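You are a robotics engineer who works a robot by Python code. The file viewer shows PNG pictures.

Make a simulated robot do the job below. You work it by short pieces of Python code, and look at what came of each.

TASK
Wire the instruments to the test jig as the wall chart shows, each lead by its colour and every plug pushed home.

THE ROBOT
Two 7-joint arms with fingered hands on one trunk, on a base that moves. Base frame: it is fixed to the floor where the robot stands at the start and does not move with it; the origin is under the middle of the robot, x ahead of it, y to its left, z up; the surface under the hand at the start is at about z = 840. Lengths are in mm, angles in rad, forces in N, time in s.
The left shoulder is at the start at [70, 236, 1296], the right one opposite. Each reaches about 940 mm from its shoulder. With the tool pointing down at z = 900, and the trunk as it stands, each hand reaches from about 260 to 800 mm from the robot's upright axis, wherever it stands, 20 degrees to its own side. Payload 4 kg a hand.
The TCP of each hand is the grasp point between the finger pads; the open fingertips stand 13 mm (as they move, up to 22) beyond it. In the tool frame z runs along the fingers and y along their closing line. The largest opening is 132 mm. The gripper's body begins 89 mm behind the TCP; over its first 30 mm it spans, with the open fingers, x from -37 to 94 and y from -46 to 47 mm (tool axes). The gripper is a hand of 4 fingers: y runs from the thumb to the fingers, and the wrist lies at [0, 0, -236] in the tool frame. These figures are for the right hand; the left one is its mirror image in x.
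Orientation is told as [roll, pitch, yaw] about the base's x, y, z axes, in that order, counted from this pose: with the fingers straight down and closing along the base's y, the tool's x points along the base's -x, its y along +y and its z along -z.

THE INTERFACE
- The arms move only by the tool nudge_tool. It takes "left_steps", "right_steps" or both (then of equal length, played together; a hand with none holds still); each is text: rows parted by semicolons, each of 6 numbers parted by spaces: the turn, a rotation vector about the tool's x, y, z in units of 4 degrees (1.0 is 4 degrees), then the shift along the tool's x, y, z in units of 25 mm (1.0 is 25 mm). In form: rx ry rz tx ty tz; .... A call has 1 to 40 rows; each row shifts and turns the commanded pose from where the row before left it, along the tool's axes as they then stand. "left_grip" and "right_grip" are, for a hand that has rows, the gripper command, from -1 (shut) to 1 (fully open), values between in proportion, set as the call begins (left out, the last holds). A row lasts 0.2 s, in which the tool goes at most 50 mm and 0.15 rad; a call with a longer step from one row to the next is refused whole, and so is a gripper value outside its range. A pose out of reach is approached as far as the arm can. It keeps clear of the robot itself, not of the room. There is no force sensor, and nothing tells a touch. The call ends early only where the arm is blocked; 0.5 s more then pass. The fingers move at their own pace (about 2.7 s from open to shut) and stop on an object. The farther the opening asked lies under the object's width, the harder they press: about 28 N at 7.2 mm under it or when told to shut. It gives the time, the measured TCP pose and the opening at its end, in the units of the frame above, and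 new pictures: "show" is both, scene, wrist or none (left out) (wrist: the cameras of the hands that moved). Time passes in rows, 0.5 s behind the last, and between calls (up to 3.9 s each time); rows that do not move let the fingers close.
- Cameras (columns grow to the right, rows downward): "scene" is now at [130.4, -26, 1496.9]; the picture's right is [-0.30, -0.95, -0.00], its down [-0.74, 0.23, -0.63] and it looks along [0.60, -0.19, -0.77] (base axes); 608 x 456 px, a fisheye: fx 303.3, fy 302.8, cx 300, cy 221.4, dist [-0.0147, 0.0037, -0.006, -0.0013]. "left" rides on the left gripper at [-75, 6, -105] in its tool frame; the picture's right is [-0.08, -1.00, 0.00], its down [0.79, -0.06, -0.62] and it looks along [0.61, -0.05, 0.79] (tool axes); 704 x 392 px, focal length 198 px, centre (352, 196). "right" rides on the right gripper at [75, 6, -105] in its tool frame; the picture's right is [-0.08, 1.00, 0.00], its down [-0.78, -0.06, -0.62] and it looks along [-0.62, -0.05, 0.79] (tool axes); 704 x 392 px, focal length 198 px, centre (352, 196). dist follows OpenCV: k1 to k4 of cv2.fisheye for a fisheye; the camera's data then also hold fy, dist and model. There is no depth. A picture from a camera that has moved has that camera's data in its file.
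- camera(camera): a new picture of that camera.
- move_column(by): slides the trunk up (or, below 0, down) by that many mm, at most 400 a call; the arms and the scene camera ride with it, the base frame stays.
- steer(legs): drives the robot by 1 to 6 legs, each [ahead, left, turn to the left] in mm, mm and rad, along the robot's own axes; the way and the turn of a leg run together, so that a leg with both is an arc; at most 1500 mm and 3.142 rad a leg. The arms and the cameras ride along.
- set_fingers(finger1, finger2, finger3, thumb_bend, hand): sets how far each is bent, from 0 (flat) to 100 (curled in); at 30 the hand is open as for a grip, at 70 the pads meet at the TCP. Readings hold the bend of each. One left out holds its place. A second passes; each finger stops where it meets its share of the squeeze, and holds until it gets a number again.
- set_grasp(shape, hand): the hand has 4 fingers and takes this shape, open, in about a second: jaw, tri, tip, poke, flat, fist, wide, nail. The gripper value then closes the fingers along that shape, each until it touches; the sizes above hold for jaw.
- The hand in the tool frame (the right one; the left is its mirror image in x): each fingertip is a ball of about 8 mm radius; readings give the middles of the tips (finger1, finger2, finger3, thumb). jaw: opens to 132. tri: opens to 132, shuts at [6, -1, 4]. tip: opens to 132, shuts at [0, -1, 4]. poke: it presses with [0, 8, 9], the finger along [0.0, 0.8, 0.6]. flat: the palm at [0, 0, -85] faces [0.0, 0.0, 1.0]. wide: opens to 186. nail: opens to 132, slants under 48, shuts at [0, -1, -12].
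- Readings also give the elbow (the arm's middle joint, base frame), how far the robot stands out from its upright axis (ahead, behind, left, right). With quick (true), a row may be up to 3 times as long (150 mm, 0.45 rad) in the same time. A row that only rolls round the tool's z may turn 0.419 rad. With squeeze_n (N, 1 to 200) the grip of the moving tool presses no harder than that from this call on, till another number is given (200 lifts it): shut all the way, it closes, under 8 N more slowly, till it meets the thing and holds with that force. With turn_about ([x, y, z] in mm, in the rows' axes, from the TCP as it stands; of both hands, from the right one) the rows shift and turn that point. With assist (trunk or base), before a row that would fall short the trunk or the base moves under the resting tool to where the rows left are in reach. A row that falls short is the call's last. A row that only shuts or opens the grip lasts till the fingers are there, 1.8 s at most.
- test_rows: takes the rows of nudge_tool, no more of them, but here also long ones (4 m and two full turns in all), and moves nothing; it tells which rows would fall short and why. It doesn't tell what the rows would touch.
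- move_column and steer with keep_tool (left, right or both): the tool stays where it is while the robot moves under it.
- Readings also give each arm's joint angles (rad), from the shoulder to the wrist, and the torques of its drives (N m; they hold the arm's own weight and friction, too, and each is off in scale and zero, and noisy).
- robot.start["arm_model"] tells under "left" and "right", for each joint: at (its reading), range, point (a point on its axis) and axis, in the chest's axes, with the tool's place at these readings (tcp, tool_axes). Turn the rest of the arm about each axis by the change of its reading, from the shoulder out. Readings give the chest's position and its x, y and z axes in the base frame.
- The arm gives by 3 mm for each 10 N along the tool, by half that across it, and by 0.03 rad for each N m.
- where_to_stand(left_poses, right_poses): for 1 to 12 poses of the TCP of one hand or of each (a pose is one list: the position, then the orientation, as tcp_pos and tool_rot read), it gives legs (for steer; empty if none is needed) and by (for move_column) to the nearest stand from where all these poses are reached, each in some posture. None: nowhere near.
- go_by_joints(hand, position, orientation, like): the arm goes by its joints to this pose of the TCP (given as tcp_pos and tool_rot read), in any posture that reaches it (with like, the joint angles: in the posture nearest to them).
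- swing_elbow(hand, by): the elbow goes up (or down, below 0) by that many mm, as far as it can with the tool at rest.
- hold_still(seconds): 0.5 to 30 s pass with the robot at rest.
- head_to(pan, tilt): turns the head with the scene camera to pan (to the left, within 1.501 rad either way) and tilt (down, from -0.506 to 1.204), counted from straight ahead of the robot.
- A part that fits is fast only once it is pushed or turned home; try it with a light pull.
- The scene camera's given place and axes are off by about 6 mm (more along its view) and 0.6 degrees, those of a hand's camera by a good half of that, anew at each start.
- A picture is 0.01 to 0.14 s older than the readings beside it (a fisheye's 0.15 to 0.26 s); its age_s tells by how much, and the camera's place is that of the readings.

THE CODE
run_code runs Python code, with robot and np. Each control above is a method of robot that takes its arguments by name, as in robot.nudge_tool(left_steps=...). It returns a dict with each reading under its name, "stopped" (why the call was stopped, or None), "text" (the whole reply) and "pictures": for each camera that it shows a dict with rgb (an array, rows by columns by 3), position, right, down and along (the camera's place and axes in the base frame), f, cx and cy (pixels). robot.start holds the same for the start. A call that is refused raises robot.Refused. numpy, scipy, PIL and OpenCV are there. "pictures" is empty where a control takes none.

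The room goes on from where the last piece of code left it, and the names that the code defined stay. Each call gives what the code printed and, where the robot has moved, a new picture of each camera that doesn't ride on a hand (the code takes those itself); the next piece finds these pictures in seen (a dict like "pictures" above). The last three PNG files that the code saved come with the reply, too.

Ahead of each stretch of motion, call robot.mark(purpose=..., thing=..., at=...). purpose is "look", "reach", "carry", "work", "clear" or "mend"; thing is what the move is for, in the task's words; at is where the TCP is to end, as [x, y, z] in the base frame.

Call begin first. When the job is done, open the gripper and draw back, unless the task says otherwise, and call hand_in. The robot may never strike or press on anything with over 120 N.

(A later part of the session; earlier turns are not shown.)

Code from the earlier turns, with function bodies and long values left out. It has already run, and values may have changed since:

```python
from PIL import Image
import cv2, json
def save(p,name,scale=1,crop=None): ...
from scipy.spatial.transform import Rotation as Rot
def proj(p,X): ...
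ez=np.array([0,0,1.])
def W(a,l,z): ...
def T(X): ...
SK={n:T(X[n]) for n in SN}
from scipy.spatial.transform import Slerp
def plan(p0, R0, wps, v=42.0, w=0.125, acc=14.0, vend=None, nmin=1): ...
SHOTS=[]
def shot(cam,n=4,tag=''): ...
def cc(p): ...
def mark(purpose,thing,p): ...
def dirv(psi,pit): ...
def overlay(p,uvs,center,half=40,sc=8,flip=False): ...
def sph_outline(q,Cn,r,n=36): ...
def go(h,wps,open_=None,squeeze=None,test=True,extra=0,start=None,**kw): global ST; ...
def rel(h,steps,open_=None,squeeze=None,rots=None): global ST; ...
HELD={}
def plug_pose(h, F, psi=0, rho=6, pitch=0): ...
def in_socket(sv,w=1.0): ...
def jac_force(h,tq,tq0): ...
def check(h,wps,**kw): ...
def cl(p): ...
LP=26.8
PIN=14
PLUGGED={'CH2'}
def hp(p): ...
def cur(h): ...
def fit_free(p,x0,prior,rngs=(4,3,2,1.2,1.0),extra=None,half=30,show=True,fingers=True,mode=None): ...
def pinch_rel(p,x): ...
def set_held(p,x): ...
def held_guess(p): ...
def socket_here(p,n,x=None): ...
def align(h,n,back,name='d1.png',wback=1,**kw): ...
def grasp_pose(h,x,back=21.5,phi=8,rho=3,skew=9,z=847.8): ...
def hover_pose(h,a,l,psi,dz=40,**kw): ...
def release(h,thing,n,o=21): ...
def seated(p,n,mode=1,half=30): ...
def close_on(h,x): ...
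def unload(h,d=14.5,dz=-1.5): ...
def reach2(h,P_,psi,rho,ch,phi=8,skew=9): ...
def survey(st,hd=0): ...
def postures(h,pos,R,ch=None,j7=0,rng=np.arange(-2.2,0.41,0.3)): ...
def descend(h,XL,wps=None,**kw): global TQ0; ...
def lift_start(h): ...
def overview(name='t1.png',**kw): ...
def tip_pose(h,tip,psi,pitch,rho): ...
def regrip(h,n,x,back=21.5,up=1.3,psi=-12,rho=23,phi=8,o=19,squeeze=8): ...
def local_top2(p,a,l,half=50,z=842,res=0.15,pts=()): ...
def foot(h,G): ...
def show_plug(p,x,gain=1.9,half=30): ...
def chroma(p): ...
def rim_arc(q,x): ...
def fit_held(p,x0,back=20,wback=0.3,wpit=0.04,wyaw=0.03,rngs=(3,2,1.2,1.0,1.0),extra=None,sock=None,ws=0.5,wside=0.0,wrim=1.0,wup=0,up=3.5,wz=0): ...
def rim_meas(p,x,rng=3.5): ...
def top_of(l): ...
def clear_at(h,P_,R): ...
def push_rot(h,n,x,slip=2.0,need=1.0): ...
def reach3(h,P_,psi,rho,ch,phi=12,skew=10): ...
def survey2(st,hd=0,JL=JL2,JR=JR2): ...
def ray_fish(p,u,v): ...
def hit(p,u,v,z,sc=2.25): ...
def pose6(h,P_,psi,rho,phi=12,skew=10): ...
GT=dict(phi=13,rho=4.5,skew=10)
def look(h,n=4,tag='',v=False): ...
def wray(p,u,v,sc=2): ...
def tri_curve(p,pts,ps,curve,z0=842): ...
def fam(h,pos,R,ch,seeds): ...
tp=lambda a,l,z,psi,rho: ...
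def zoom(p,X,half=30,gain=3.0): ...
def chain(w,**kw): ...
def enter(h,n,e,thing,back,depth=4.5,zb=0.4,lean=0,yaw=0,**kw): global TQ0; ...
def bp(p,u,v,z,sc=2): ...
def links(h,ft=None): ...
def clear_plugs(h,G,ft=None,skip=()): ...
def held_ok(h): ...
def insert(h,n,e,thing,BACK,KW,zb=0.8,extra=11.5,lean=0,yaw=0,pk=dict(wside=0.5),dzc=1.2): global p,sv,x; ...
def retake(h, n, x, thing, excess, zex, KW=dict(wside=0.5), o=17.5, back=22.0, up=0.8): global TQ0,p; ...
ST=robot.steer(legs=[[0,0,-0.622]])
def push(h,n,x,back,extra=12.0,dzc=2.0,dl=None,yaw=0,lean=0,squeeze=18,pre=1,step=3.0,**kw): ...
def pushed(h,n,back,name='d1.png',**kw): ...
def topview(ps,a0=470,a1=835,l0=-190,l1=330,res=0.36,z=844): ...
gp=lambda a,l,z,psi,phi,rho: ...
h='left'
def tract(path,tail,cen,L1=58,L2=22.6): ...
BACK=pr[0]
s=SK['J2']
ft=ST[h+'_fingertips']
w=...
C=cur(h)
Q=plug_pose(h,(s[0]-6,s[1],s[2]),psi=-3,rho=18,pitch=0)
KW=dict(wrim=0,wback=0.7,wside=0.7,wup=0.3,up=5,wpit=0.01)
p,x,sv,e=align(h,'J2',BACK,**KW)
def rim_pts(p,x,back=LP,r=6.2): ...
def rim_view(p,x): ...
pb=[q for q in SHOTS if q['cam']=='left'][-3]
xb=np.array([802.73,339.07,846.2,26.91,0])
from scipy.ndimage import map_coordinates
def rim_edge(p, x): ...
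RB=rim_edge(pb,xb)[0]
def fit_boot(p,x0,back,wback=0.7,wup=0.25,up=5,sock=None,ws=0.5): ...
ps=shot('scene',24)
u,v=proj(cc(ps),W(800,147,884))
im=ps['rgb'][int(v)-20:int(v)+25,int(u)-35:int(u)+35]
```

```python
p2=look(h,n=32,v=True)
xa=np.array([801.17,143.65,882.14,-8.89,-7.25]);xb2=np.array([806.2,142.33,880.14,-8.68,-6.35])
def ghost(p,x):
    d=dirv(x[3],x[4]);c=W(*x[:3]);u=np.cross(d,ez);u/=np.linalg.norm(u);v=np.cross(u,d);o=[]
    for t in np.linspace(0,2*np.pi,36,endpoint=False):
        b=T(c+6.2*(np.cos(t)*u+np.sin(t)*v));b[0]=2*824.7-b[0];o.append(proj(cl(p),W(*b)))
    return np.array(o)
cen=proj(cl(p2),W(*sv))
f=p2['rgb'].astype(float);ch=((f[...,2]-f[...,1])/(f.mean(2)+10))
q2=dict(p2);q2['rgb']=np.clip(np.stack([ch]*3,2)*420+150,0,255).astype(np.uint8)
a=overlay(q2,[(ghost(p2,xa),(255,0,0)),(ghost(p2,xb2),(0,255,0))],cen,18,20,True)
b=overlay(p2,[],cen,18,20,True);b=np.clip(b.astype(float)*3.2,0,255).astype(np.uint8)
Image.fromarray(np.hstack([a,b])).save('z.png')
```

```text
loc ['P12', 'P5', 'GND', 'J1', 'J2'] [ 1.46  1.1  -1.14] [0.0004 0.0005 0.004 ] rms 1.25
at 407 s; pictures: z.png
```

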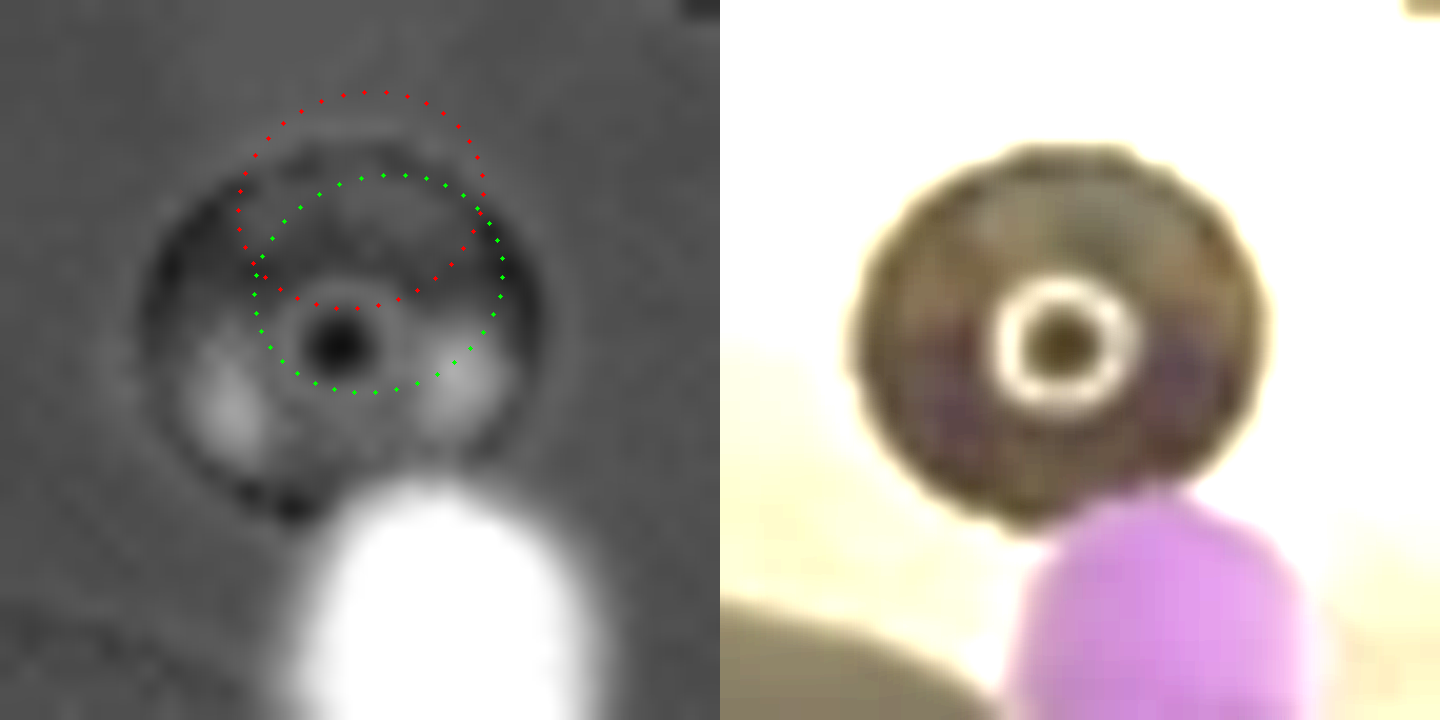

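```python
BACK=39.5
x,t=fit_boot(p,x,BACK,0.7,0.05);set_held(p,x)
def tipe(x,sv): return T(W(*x[:3])+PIN*dirv(x[3],x[4]))-sv
e=tipe(x,sv);print(e)
P_,R=cur(h);tip=T(R@(HELD[h][0]+PIN*HELD[h][1]));rv=np.array([0,-4.5,6.0])
sh=T(Rot.from_rotvec(W(*np.radians(rv))).apply(W(*tip)))-tip
dd=np.array([-4.0,0,0.5])-e-sh;print(sh,dd)
Q=(P_+W(*dd),Rot.from_rotvec(W(*np.radians(rv))).as_matrix()@R);print(clear_plugs(h,Q,ft),clear_at(h,*Q)[:2])
mark('work','purple plug',Q[0]+W(11,0,0))
rel(h,[dd/2]*2,rots=[rv/2]*2)
p=look(h,v=True);x=held_guess(p);sv,c,tg=socket_here(p,'J2',x);x,t=fit_boot(p,x,BACK,0.7,0.05);set_held(p,x);e=tipe(x,sv);print('tip-socket',e)
Image.fromarray(np.hstack([t,np.clip(overlay(p,[(tg,(255,0,0)),(c,(0,255,0)),(sph_outline(cl(p),W(*x[:3])+dirv(x[3],x[4])*(PIN-2),2.0,12),(255,255,0))],proj(cl(p),W(*sv)),20,18,True)*1.8,0,255).astype(np.uint8)])).save('d1.png')
```

```text
plug [803.6, 143.0, 881.13, -8.91, -7.12] tip [817.3 140.8 879.4] res 0.10 med 0.10 n 23
plug [803.62, 142.99, 881.13, -8.79, -6.82] tip [817.4 140.9 879.5] res 0.10 med 0.07 n 23
plug [803.62, 142.99, 881.13, -8.79, -6.81] tip [817.4 140.9 879.5] res 0.10 med 0.07 n 23
  pinch [39.5  0.   3.9]
[-7.44865167 -5.95359983 -4.34462297]
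[-0.04097244  5.15671549  3.86753662] [3.48962411 0.79688434 0.97708636]
[('J4', np.float64(22.1), 6), ('J3', np.float64(23.0), 1)] [(np.float64(30.548852155031454), 2), (np.float64(38.5001321728854), 7)]
left t=407.7 stop None tcp [772.5 146.3 879.7] open 1.3 q [ 1.    0.66 -1.77  1.63 -0.41 -0.54  0.58] chestz 1446.1
  asked [3.5 0.8 1. ] moved [ 2.8 -0.3 -0.2] turned [ 0.27 -4.36  5.92] tips [[0.0, 8.4, -11.2], [0.1, -10.4, -11.9]] tq [14.69, 2.34, 9.32, 3.95, 1.31, -0.02, -0.1]
loc ['P12', 'P5', 'GND', 'J1', 'J2'] [0.88 1.06 0.07] [ 0.0006 -0.0004  0.0048] rms 1.26
socket J2 offset from map [ 0.06 -0.27] n 21
plug [807.31, 148.05, 883.85, -2.63, -2.17] tip [821.3 147.4 883.3] res 0.11 med 0.09 n 23
plug [807.31, 148.03, 883.85, -2.65, -2.16] tip [821.3 147.4 883.3] res 0.10 med 0.08 n 23
plug [807.31, 148.02, 883.85, -2.66, -2.17] tip [821.3 147.4 883.3] res 0.10 med 0.08 n 23
  pinch [39.5  0.   4. ]
tip-socket [-3.52185617  0.36474493 -0.44874782]
at 408 s; pictures: scene, d1.png
```

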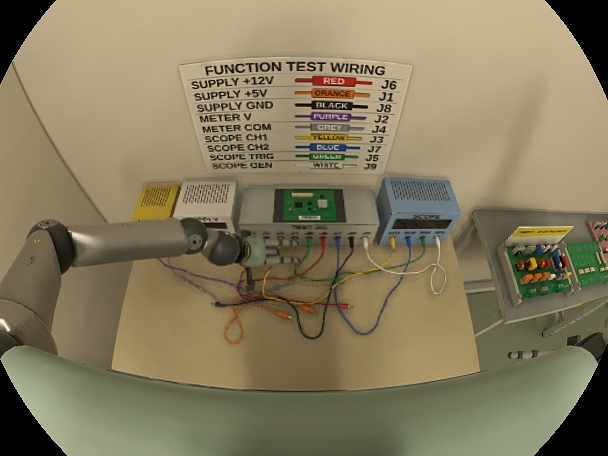

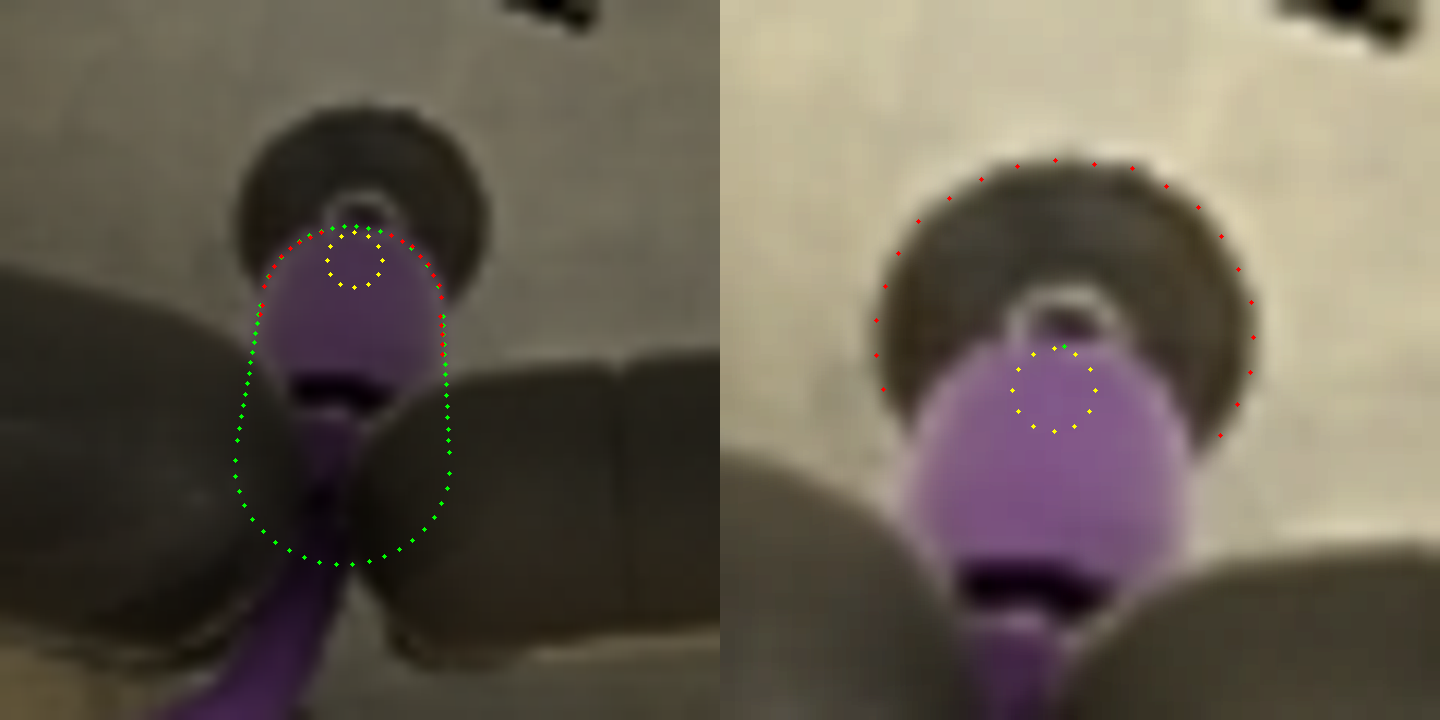

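```python
def boot_look(n,back,wback=0.7,sock=False):
    p=look(h,v=True);x=held_guess(p);sv,c,tg=socket_here(p,n,x);x,t=fit_boot(p,x,back,wback,0.05,sock=sv if sock else None,ws=1.0);set_held(p,x);e=tipe(x,sv);print('tip-socket',e,ST[h+'_fingertips'][1::2])
    Image.fromarray(np.hstack([t,np.clip(overlay(p,[(tg,(255,0,0)),(c,(0,255,0)),(sph_outline(cl(p),W(*x[:3])+dirv(x[3],x[4])*(PIN-2),2.0,12),(255,255,0))],proj(cl(p),W(*sv)),20,18,True)*1.8,0,255).astype(np.uint8)])).save('d1.png')
    return p,x,sv,e
TQ0=ST[h+'_joint torques']
rel(h,[(1,-0.3,0.9),(2.5,0,0),(2.5,0,0),(2.5,0,0)])
print('force',jac_force(h,ST[h+'_joint torques'],TQ0)[0])
p,x,sv,e=boot_look('J2',BACK)
```

```text
left t=409.1 stop None tcp [778.7 146.  879.8] open 1.3 q [ 1.01  0.65 -1.76  1.61 -0.42 -0.52  0.58] chestz 1446.1
  asked [ 8.5 -0.3  0.9] moved [ 6.5 -3.1  0.4] turned [ 0.02 -0.05 -0.34] tips [[0.0, 8.4, -11.2], [0.1, -10.4, -11.9]] tq [16.52, 1.94, 10.04, 3.38, 1.56, -0.17, -0.05]
force [ 2.5 -0.7 -0.1]
loc ['P12', 'P5', 'GND', 'J1', 'J2'] [1.41 1.65 0.08] [-0.0017 -0.0006  0.0041] rms 1.06
socket J2 offset from map [ 0.07 -0.25] n 18
plug [815.31, 147.53, 884.23, -1.82, -2.6] tip [829.3 147.1 883.6] res 0.08 med 0.07 n 23
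plug [815.32, 147.69, 884.19, -1.61, -2.65] tip [829.3 147.3 883.5] res 0.09 med 0.03 n 23
plug [815.32, 147.7, 884.21, -1.57, -2.6] tip [829.3 147.3 883.6] res 0.08 med 0.02 n 23
  pinch [39.5 -0.   3.9]
tip-socket [ 4.49573085  0.29572388 -0.21463645] [[0.0, 8.4, -11.2], [0.1, -10.4, -11.9]]
at 409 s; pictures: scene, d1.png
```

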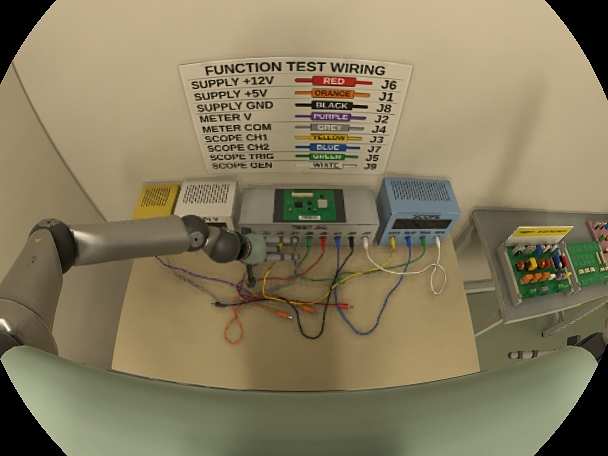

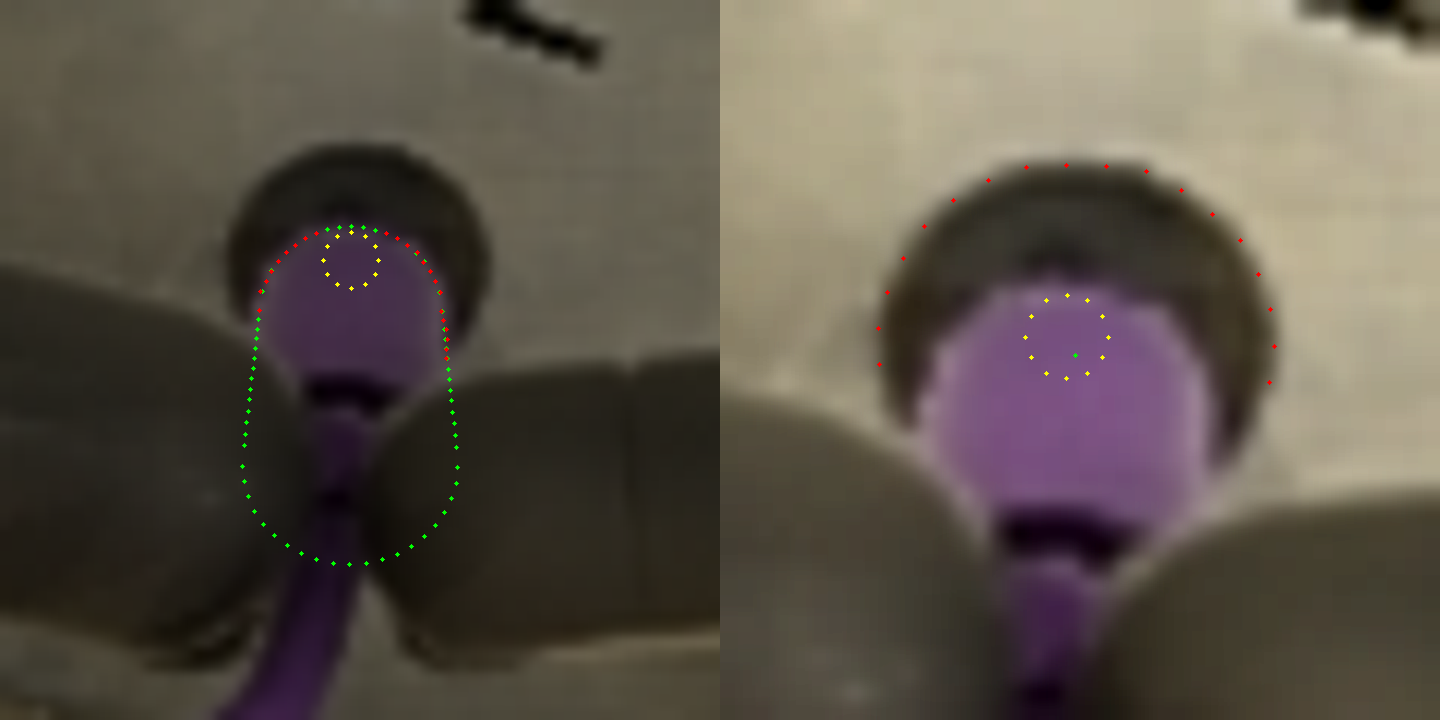

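```python
rel(h,[(1,-0.3,-0.5),(2.5,-0.3,-0.4),(2.5,0,0),(2.5,0,0),(2,0,0)],squeeze=11)
print('force',jac_force(h,ST[h+'_joint torques'],TQ0)[0])
p,x,sv,e=boot_look('J2',38,wback=0.1,sock=True)
```

```text
left t=410.4 stop None tcp [785.5 144.8 879.2] open 1.2 q [ 1.03  0.63 -1.78  1.58 -0.43 -0.5   0.59] chestz 1444.4
  asked [10.5 -0.6 -0.9] moved [ 5.2 -1.8 -1.5] turned [ 0.17  0.3  -0.39] tips [[0.0, 8.4, -11.2], [-0.1, -11.1, -13.3]] tq [20.14, 2.54, 12.79, 1.05, 2.98, -1.01, -0.11]
force [10.  -1.3 -1.1]
loc ['P12', 'P5', 'GND', 'J1', 'J2'] [ 1.01  0.57 -0.36] [-0.0013 -0.0001  0.0037] rms 1.24
socket J2 offset from map [ 0.13 -0.17] n 18
plug [820.37, 147.25, 883.92, -1.6, -0.63] tip [834.4 146.9 883.8] res 0.09 med 0.06 n 24
plug [820.71, 147.25, 883.91, -1.62, -0.63] tip [834.7 146.9 883.8] res 0.08 med 0.04 n 25
plug [820.74, 147.25, 883.92, -1.6, -0.6] tip [834.7 146.9 883.8] res 0.07 med 0.04 n 25
  pinch [38.6  0.   4.3]
tip-socket [ 9.92834178 -0.2209095  -0.10305928] [[0.0, 8.4, -11.2], [-0.1, -11.1, -13.3]]
at 410 s; pictures: scene, d1.png
```

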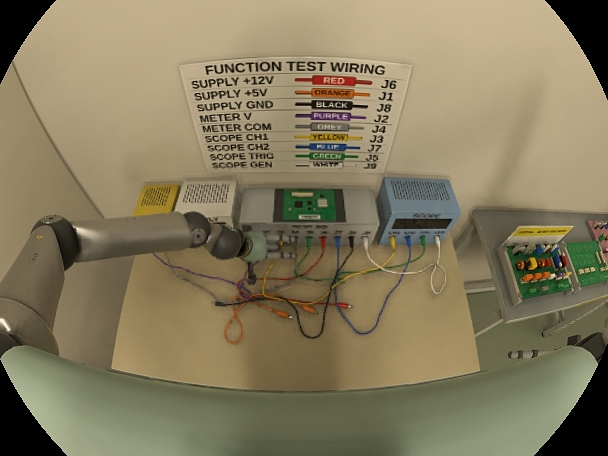

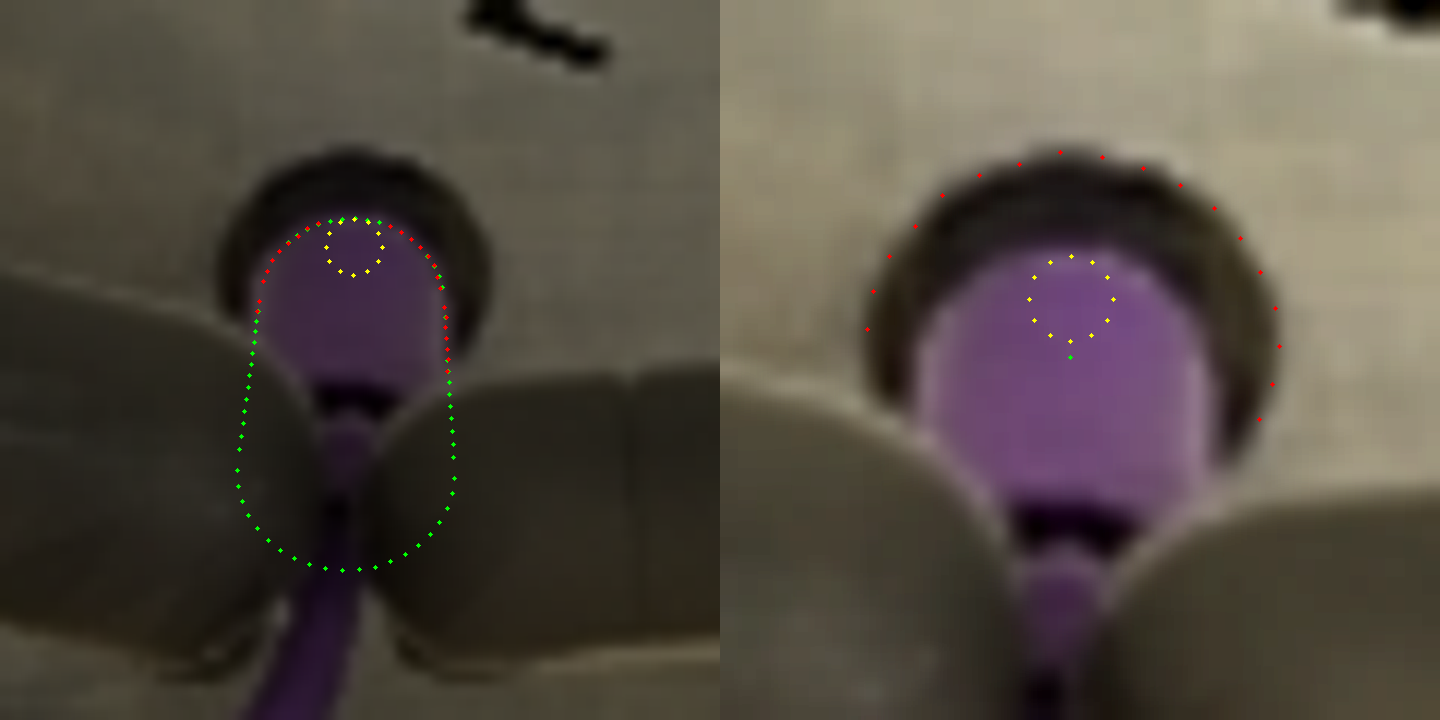

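```python
rel(h,[(2,-0.2,0),(3,-0.2,0),(3,0,0),(3,0,0)],squeeze=16)
print('force',jac_force(h,ST[h+'_joint torques'],TQ0)[0])
p,x,sv,e=boot_look('J2',38,wback=0.1,sock=True)
```

```text
left t=411.6 stop None tcp [792.2 144.4 877.5] open 0.5 q [ 1.03  0.61 -1.77  1.55 -0.44 -0.48  0.59] chestz 1445.4
  asked [11.  -0.4  0. ] moved [ 5.2 -0.8  0. ] turned [ 0.18  0.19 -0.43] tips [[0.0, 8.4, -11.2], [-0.3, -9.9, -13.8]] tq [24.45, 3.3, 15.88, -0.92, 4.55, -1.77, -0.11]
force [16.8 -1.4 -0.1]
loc ['P12', 'P5', 'GND', 'J2'] [ 0.37 -0.3  -1.09] [-0.0021  0.0008  0.0034] rms 0.83
socket J2 offset from map [ 0.01 -0.17] n 17
plug [826.01, 146.95, 883.89, -0.19, 0.03] tip [840.  146.9 883.9] res 0.08 med 0.04 n 24
plug [826.53, 146.98, 883.91, -0.07, 0.39] tip [840.5 147.  884. ] res 0.08 med 0.03 n 25
plug [826.62, 146.98, 883.91, -0.08, 0.33] tip [840.6 147.  884. ] res 0.08 med 0.03 n 25
  pinch [38.9  0.   4.2]
tip-socket [ 1.58144861e+01 -4.02640190e-03  1.16820825e-01] [[0.0, 8.4, -11.2], [-0.3, -9.9, -13.8]]
at 412 s; pictures: scene, d1.png
```

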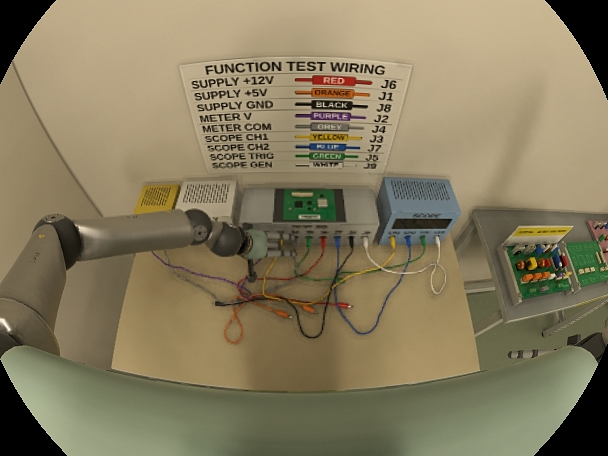

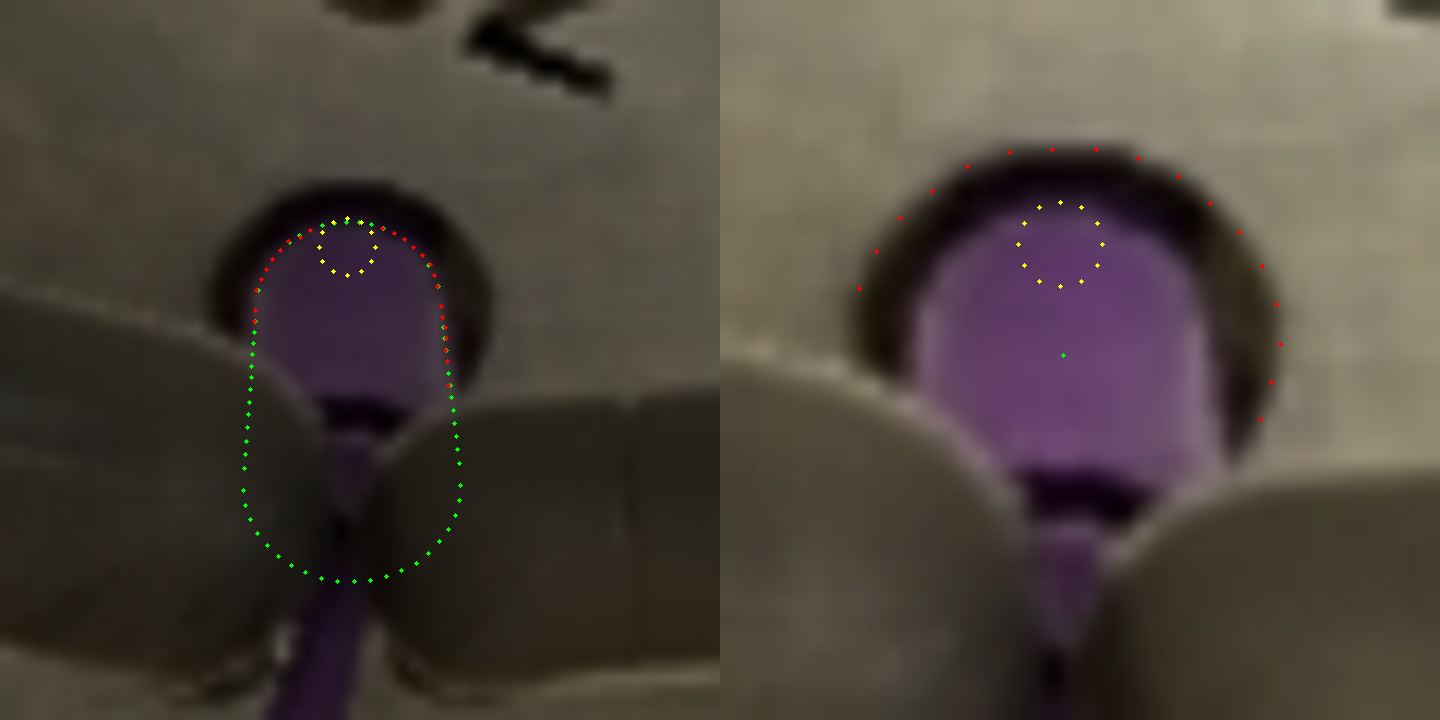

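```python
rel(h,[(2,0,0),(2,0,0)])
print('force',jac_force(h,ST[h+'_joint torques'],TQ0)[0])
p,x,sv,e=boot_look('J2',38.9,wback=0.1,sock=True)
import shutil;shutil.copy('d1.png','d0.png')
```

```text
left t=412.1 stop None tcp [792.5 144.2 877.2] open 1.0 q [ 1.03  0.61 -1.77  1.54 -0.44 -0.47  0.59] chestz 1444.6
  asked [4. 0. 0.] moved [-0.1 -1.1  0.7] turned [ 0.    0.08 -0.35] tips [[0.0, 8.4, -11.2], [-0.3, -9.9, -13.8]] tq [28.1, 4.12, 18.69, -2.98, 5.63, -2.71, -0.18]
force [23.2 -1.3  0.2]
loc ['P12', 'P5', 'GND', 'J2'] [ 0.34  0.37 -0.96] [-0.0001  0.0007  0.0042] rms 0.72
socket J2 offset from map [-0.03 -0.15] n 18
plug [826.32, 147.03, 883.84, 0.18, 0.39] tip [840.3 147.1 883.9] res 0.12 med 0.05 n 27
plug [826.37, 147.05, 883.83, 0.2, 0.28] tip [840.4 147.1 883.9] res 0.11 med 0.04 n 27
plug [826.35, 147.05, 883.84, 0.24, 0.41] tip [840.3 147.1 883.9] res 0.12 med 0.04 n 27
  pinch [38.3  0.   4. ]
tip-socket [15.53987733  0.19237749  0.04899879] [[0.0, 8.4, -11.2], [-0.3, -9.9, -13.8]]
at 412 s; pictures: scene, d1.png, d0.png
```

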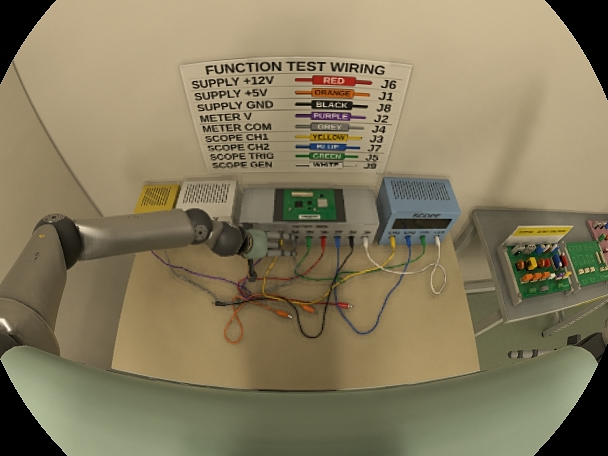

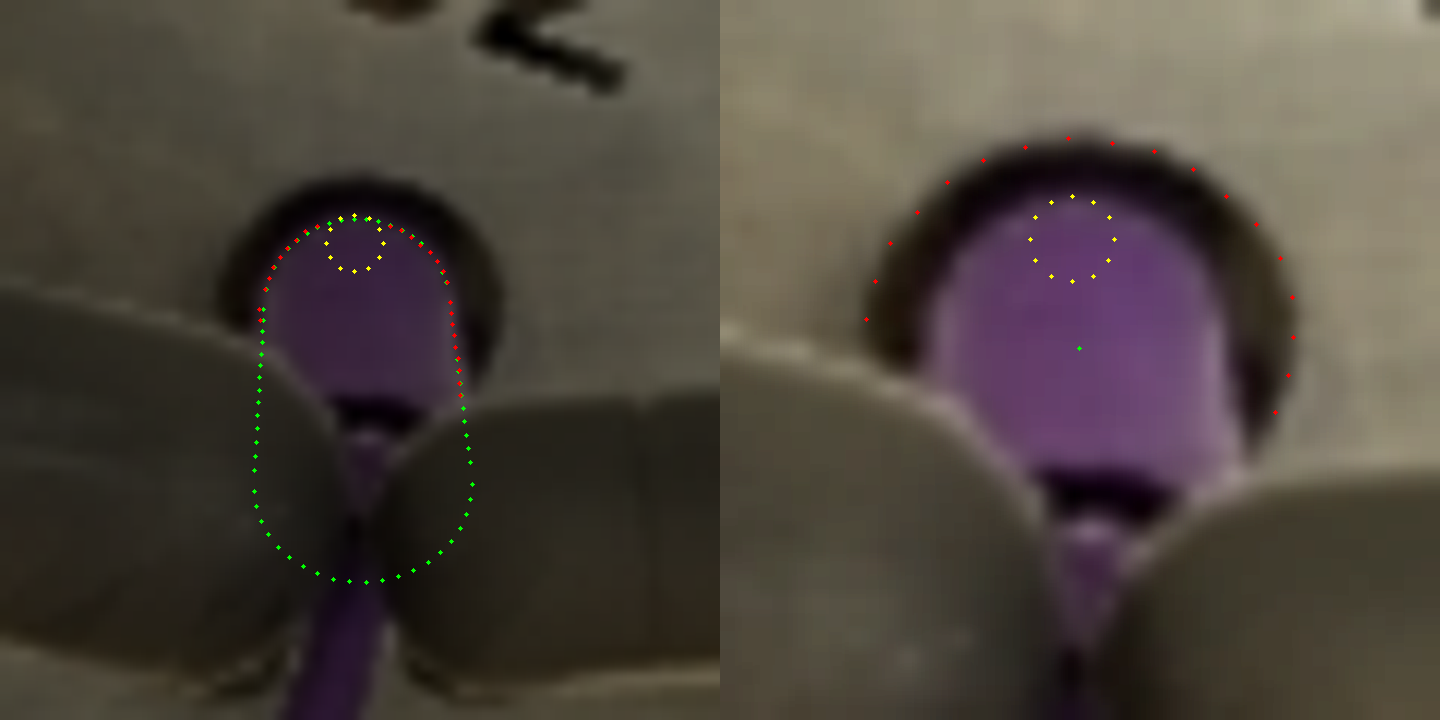

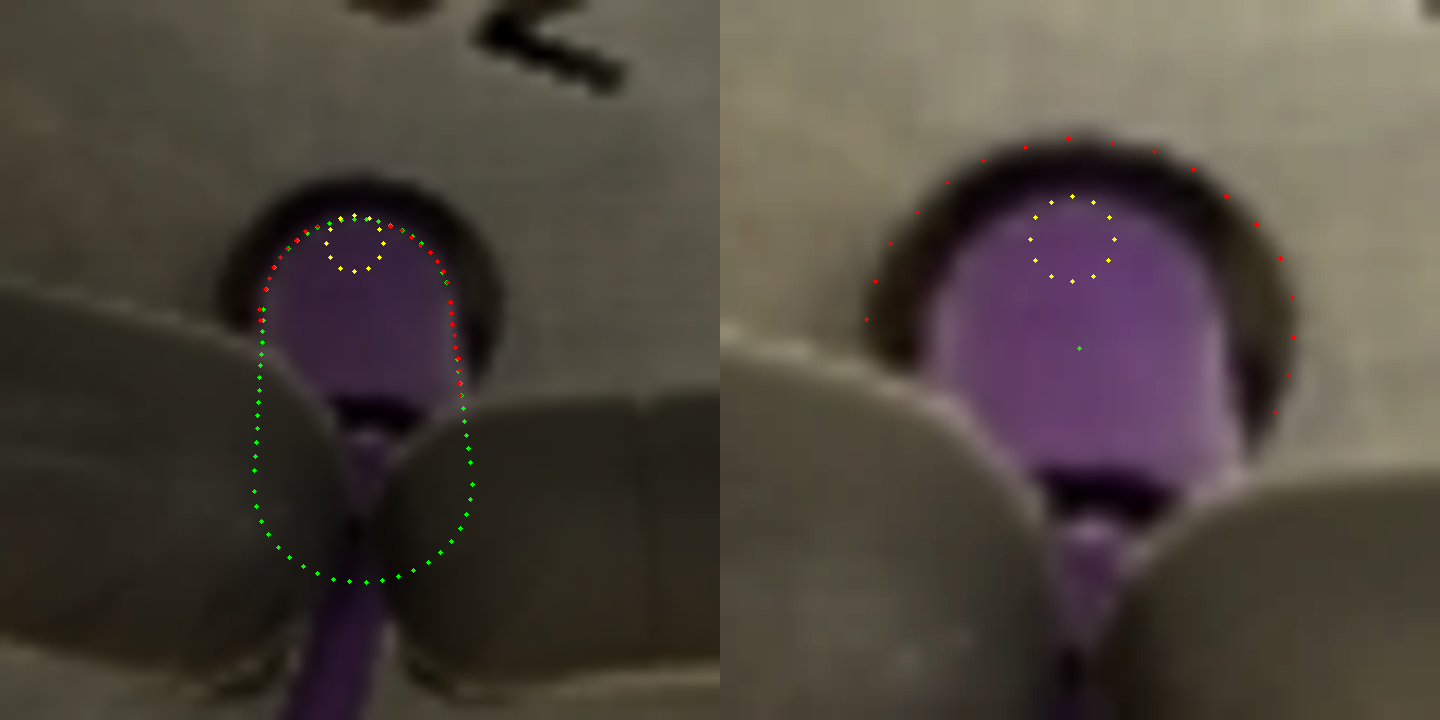

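```python
unload(h,d=16.5,dz=0)
p,x,sv,e=boot_look('J2',38.9,wback=0.1,sock=True)
ps=shot('scene',32);Image.fromarray(topview(ps,a0=470,a1=835,l0=-130,l1=400,res=0.36)).save('t1.png')
```

```text
left t=413.0 stop None tcp [790.  142.2 879.3] open 0.0 q [ 1.02  0.63 -1.76  1.58 -0.43 -0.5   0.59] chestz 1443.6
  asked [-16.5   0.    0. ] moved [-1.9 -1.3  2.8] turned [-0.06 -0.49  0.3 ] tips [[-0.6, 7.5, -10.1], [0.2, -10.7, -11.8]] tq [17.28, 2.73, 10.58, 4.18, 1.84, -0.14, -0.14]
  force [0.  1.2 4.7]
loc ['P12', 'P5', 'GND', 'J2'] [ 0.44  0.62 -0.16] [-0.0009 -0.      0.0036] rms 0.74
socket J2 offset from map [-0.01 -0.34] n 6
plug [828.88, 146.72, 883.88, 0.14, -0.24] tip [842.9 146.8 883.8] res 0.13 med 0.08 n 28
plug [828.1, 146.82, 883.77, 0.03, -1.29] tip [842.1 146.8 883.5] res 0.12 med 0.04 n 27
plug [828.0, 146.83, 883.76, 0.08, -1.24] tip [842.  146.8 883.5] res 0.12 med 0.04 n 26
  pinch [40.9 -0.1  4. ]
tip-socket [17.19042728 -0.09613506 -0.23883435] [[-0.6, 7.5, -10.1], [0.2, -10.7, -11.8]]
at 413 s; pictures: scene, d1.png, t1.png
```

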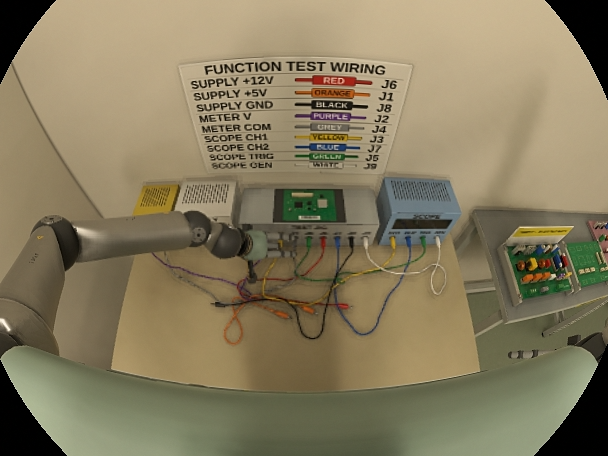

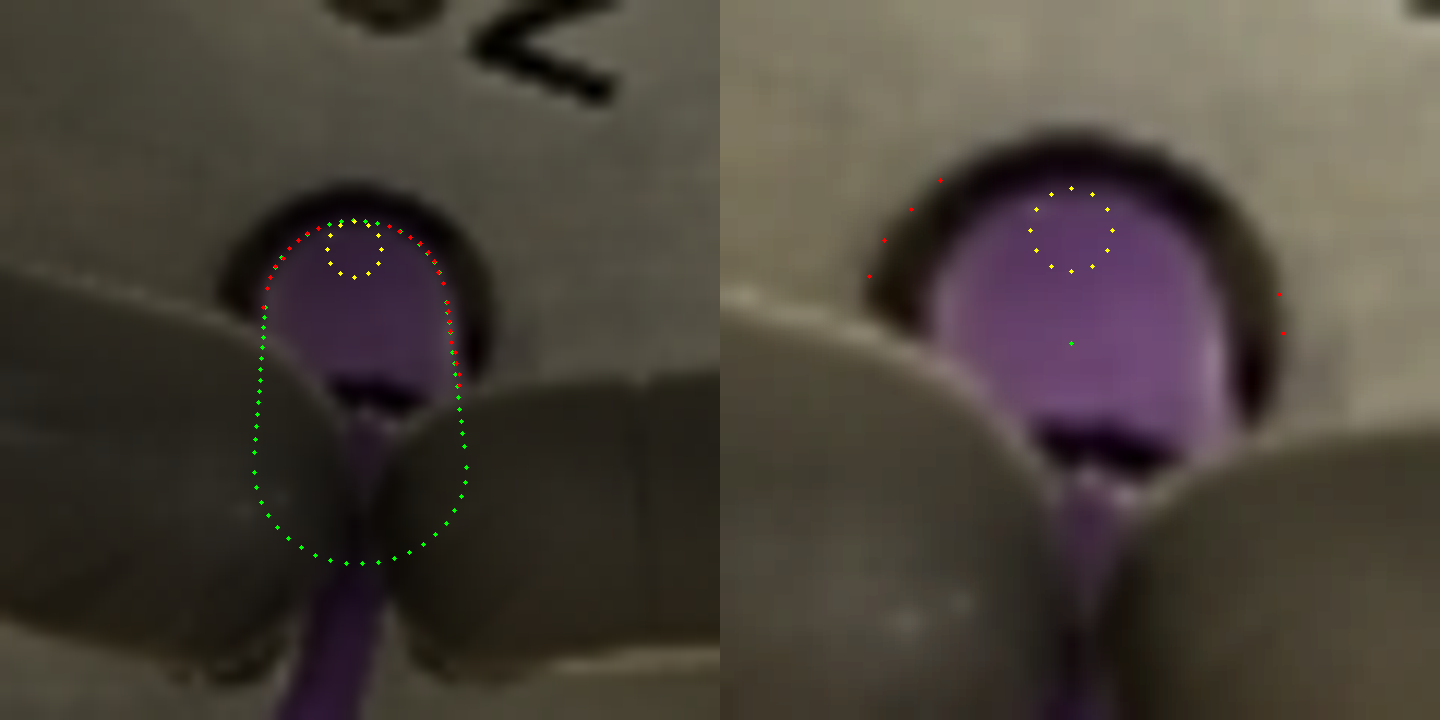

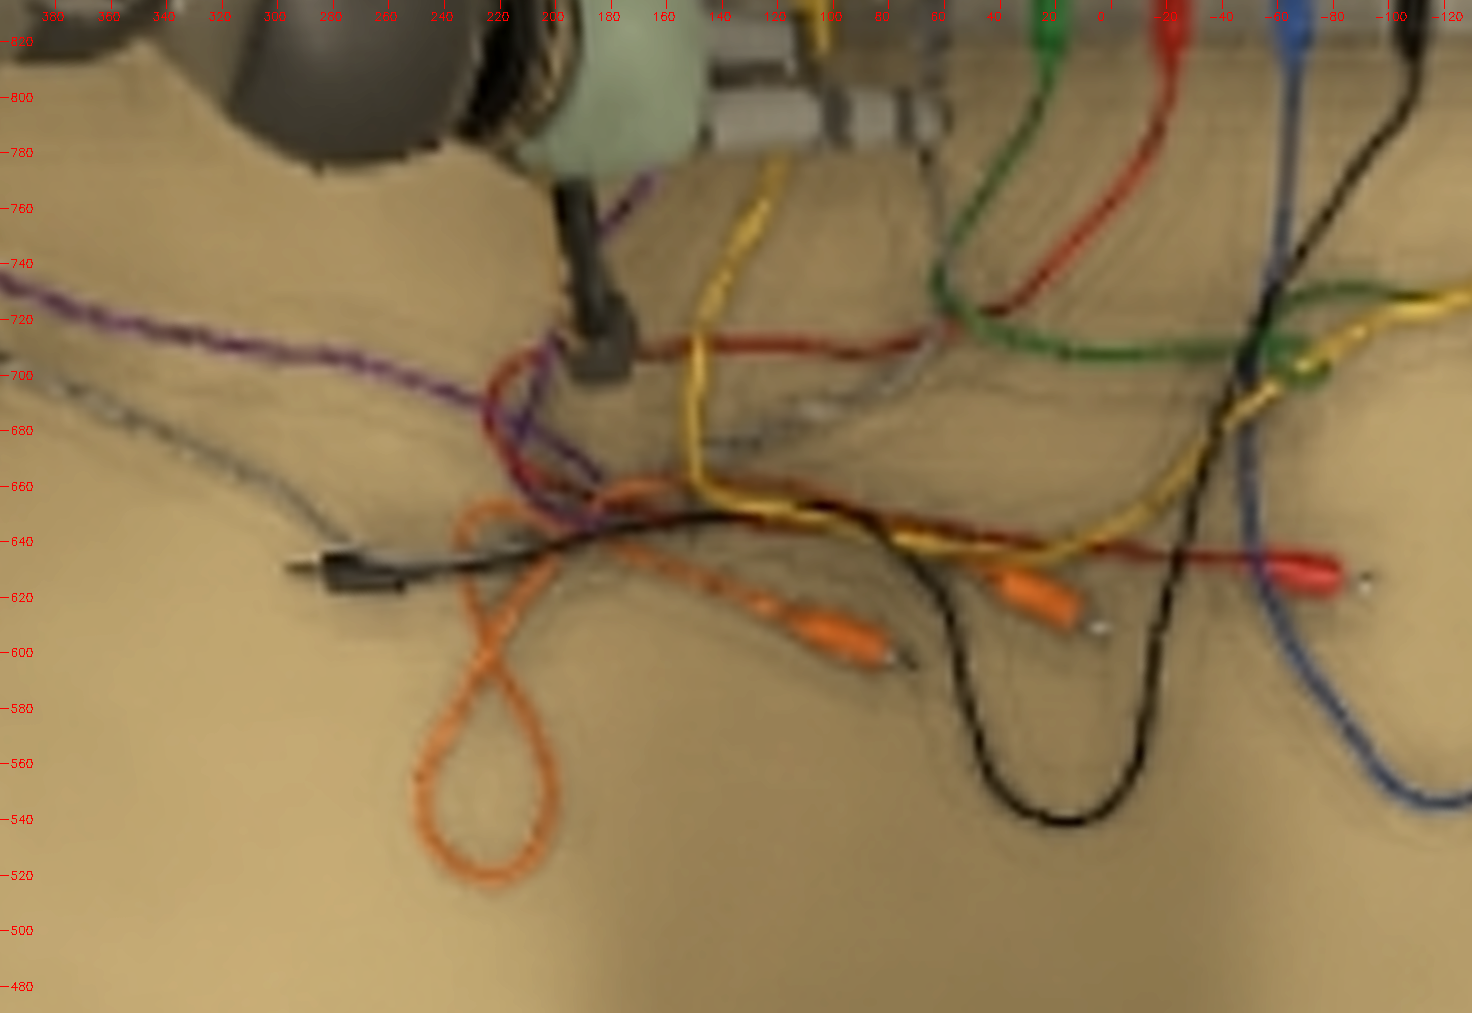

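```python
ftc=[[-22.6,90.7,-4.0],[0.3,10.5,-11.1],[22.9,90.4,-2.7],[-0.1,-15.3,-13.5]];fto=[[-23,103,-11],[0,18.6,-11.4],[23,103,-11],[0,-20.3,-12.7]]
P0=set(PLUGGED)
for n,add in (('J1',{'J2','GND'}),('J1',{'J2'}),('GND',{'J2','J1'}),('P5',{'J2','J1','GND'}),('P12',{'J2','J1','GND','P5'})):
    PLUGGED.update(add);s_=SK[n]
    for rho in (10,14,19):
        Q=gp(s_[0]-22,s_[1],s_[2]+2,-10,12,rho)
        print(n,rho,clear_plugs(h,Q,ftc),clear_plugs(h,Q,fto))
    PLUGGED.clear();PLUGGED.update(P0)
```

```text
J1 10 [('J4', np.float64(18.0), 6), ('GND', np.float64(12.2), 3), ('J3', np.float64(1.7), 6), ('J2', np.float64(-0.8), 1)] [('J4', np.float64(15.5), 6), ('GND', np.float64(7.7), 3), ('J3', np.float64(16.3), 6), ('J2', np.float64(-1.9), 1)]
J1 14 [('J4', np.float64(21.7), 6), ('GND', np.float64(8.2), 3), ('J3', np.float64(6.5), 6), ('J2', np.float64(1.3), 1)] [('J4', np.float64(22.1), 6), ('GND', np.float64(3.8), 3), ('J3', np.float64(20.9), 6), ('J2', np.float64(0.6), 1)]
J1 19 [('GND', np.float64(3.3), 3), ('J3', np.float64(13.0), 6), ('J2', np.float64(4.0), 1)] [('GND', np.float64(-1.5), 3), ('J2', np.float64(3.9), 1)]
J1 10 [('J4', np.float64(18.0), 6), ('J3', np.float64(1.7), 6), ('J2', np.float64(-0.8), 1)] [('J4', np.float64(15.5), 6), ('J3', np.float64(16.3), 6), ('J2', np.float64(-1.9), 1)]
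J1 14 [('J4', np.float64(21.7), 6), ('J3', np.float64(6.5), 6), ('J2', np.float64(1.3), 1)] [('J4', np.float64(22.1), 6), ('J3', np.float64(20.9), 6), ('J2', np.float64(0.6), 1)]
J1 19 [('J3', np.float64(13.0), 6), ('J2', np.float64(4.0), 1)] [('J2', np.float64(3.9), 1)]
GND 10 [('J1', np.float64(3.2), 6), ('J2', np.float64(15.9), 6)] [('J1', np.float64(17.8), 6), ('J2', np.float64(14.1), 6)]
GND 14 [('J1', np.float64(7.6), 6), ('J2', np.float64(19.9), 6)] [('J1', np.float64(22.1), 6), ('J2', np.float64(20.8), 6)]
GND 19 [('J1', np.float64(13.7), 6)] []
P5 10 [('J1', np.float64(24.4), 6), ('GND', np.float64(6.2), 1)] [('J1', np.float64(20.3), 6), ('GND', np.float64(1.8), 1)]
P5 14 [('GND', np.float64(7.9), 1)] [('GND', np.float64(4.3), 1)]
P5 19 [('GND', np.float64(10.4), 1)] [('GND', np.float64(7.6), 1)]
P12 10 [('COM', np.float64(18.5), 3), ('P5', np.float64(6.2), 1), ('GND', np.float64(-0.1), 6)] [('COM', np.float64(13.9), 3), ('P5', np.float64(1.8), 1), ('GND', np.float64(8.3), 6)]
P12 14 [('COM', np.float64(14.7), 3), ('P5', np.float64(7.9), 1), ('GND', np.float64(5.9), 6)] [('COM', np.float64(9.9), 3), ('P5', np.float64(4.3), 1), ('GND', np.float64(15.2), 6)]
P12 19 [('COM', np.float64(10.5), 3), ('P5', np.float64(10.4), 1), ('GND', np.float64(13.8), 6)] [('COM', np.float64(5.6), 3), ('P5', np.float64(7.6), 1), ('GND', np.float64(23.7), 6)]
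at 413 s; pictures: none, as the robot has not moved
```

```python
release(h,'purple plug','J2')
P_,R=cur(h)
Hh=hover_pose(h,629,280,86,dz=45,**GT)
sl=Slerp([0,1],Rot.from_matrix([R,Hh[1]]))
w=[(P_+W(-8,3,26),R),(W(715,205,915),sl(0.35).as_matrix()),(W(645,262,900),sl(0.88).as_matrix()),Hh];check(h,w)
print([clear_plugs(h,Q) for Q in plan(P_,R,w)][:6])
p=look(h,v=True);PLUGGED.discard('J2');t=seated(p,'J2');t2=seated(p,'J3');PLUGGED.add('J2')
mark('reach','black plug',Hh[0]-45*ez)
go(h,w)
p=look(h,v=True);save(p,'w.png',2)
Image.fromarray(local_top2(p,645,260,75,845,0.17)).save('l.png')
```

```text
left t=414.4 stop None tcp [788.7 144.8 881.3] open 22.2 q [ 1.02  0.63 -1.76  1.58 -0.43 -0.5   0.59] chestz 1444.4
  asked [0. 0. 0.] moved [-2.5  0.2  1.4] turned [-0.04 -0.11 -0.24] tips [[-0.5, 18.6, -10.6], [-0.6, -21.2, -12.7]] tq [16.3, 2.34, 9.32, 3.55, 1.18, 0.06, -0.06]
  clearance panel 21.0 (0, 2) of 15 bench 39.5
[[('J3', np.float64(19.3), 0), ('J2', np.float64(11.4), 2)], [], [], [], [], []]
loc ['P12', 'P5', 'GND', 'J1'] [ 1.43  0.04 -0.56] [0.0003 0.     0.0037] rms 1.10
J2 gap -1.6 yaw -0.5 pitch 0.3 [ 0.1 -0. ]
J3 gap 3.3 yaw -6.0 pitch -1.9 [0.4 0.1]
left t=417.8 stop None tcp [630.6 274.4 880.4] open 21.9 q [ 1.02  0.65 -1.73  1.82 -1.32 -0.76  2.52] chestz 1444.8
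  rows 15 err [ 0.6  0.1 -0.9] [ 0.0025 -0.0065 -0.0092] tips [[-0.5, 18.6, -10.6], [-0.4, -19.9, -12.7]]
loc ['GND'] [ 1.76 -1.16 -0.3 ] [-0.0001 -0.0005  0.0015] rms 0.10
at 418 s; pictures: scene, w.png, l.png
```

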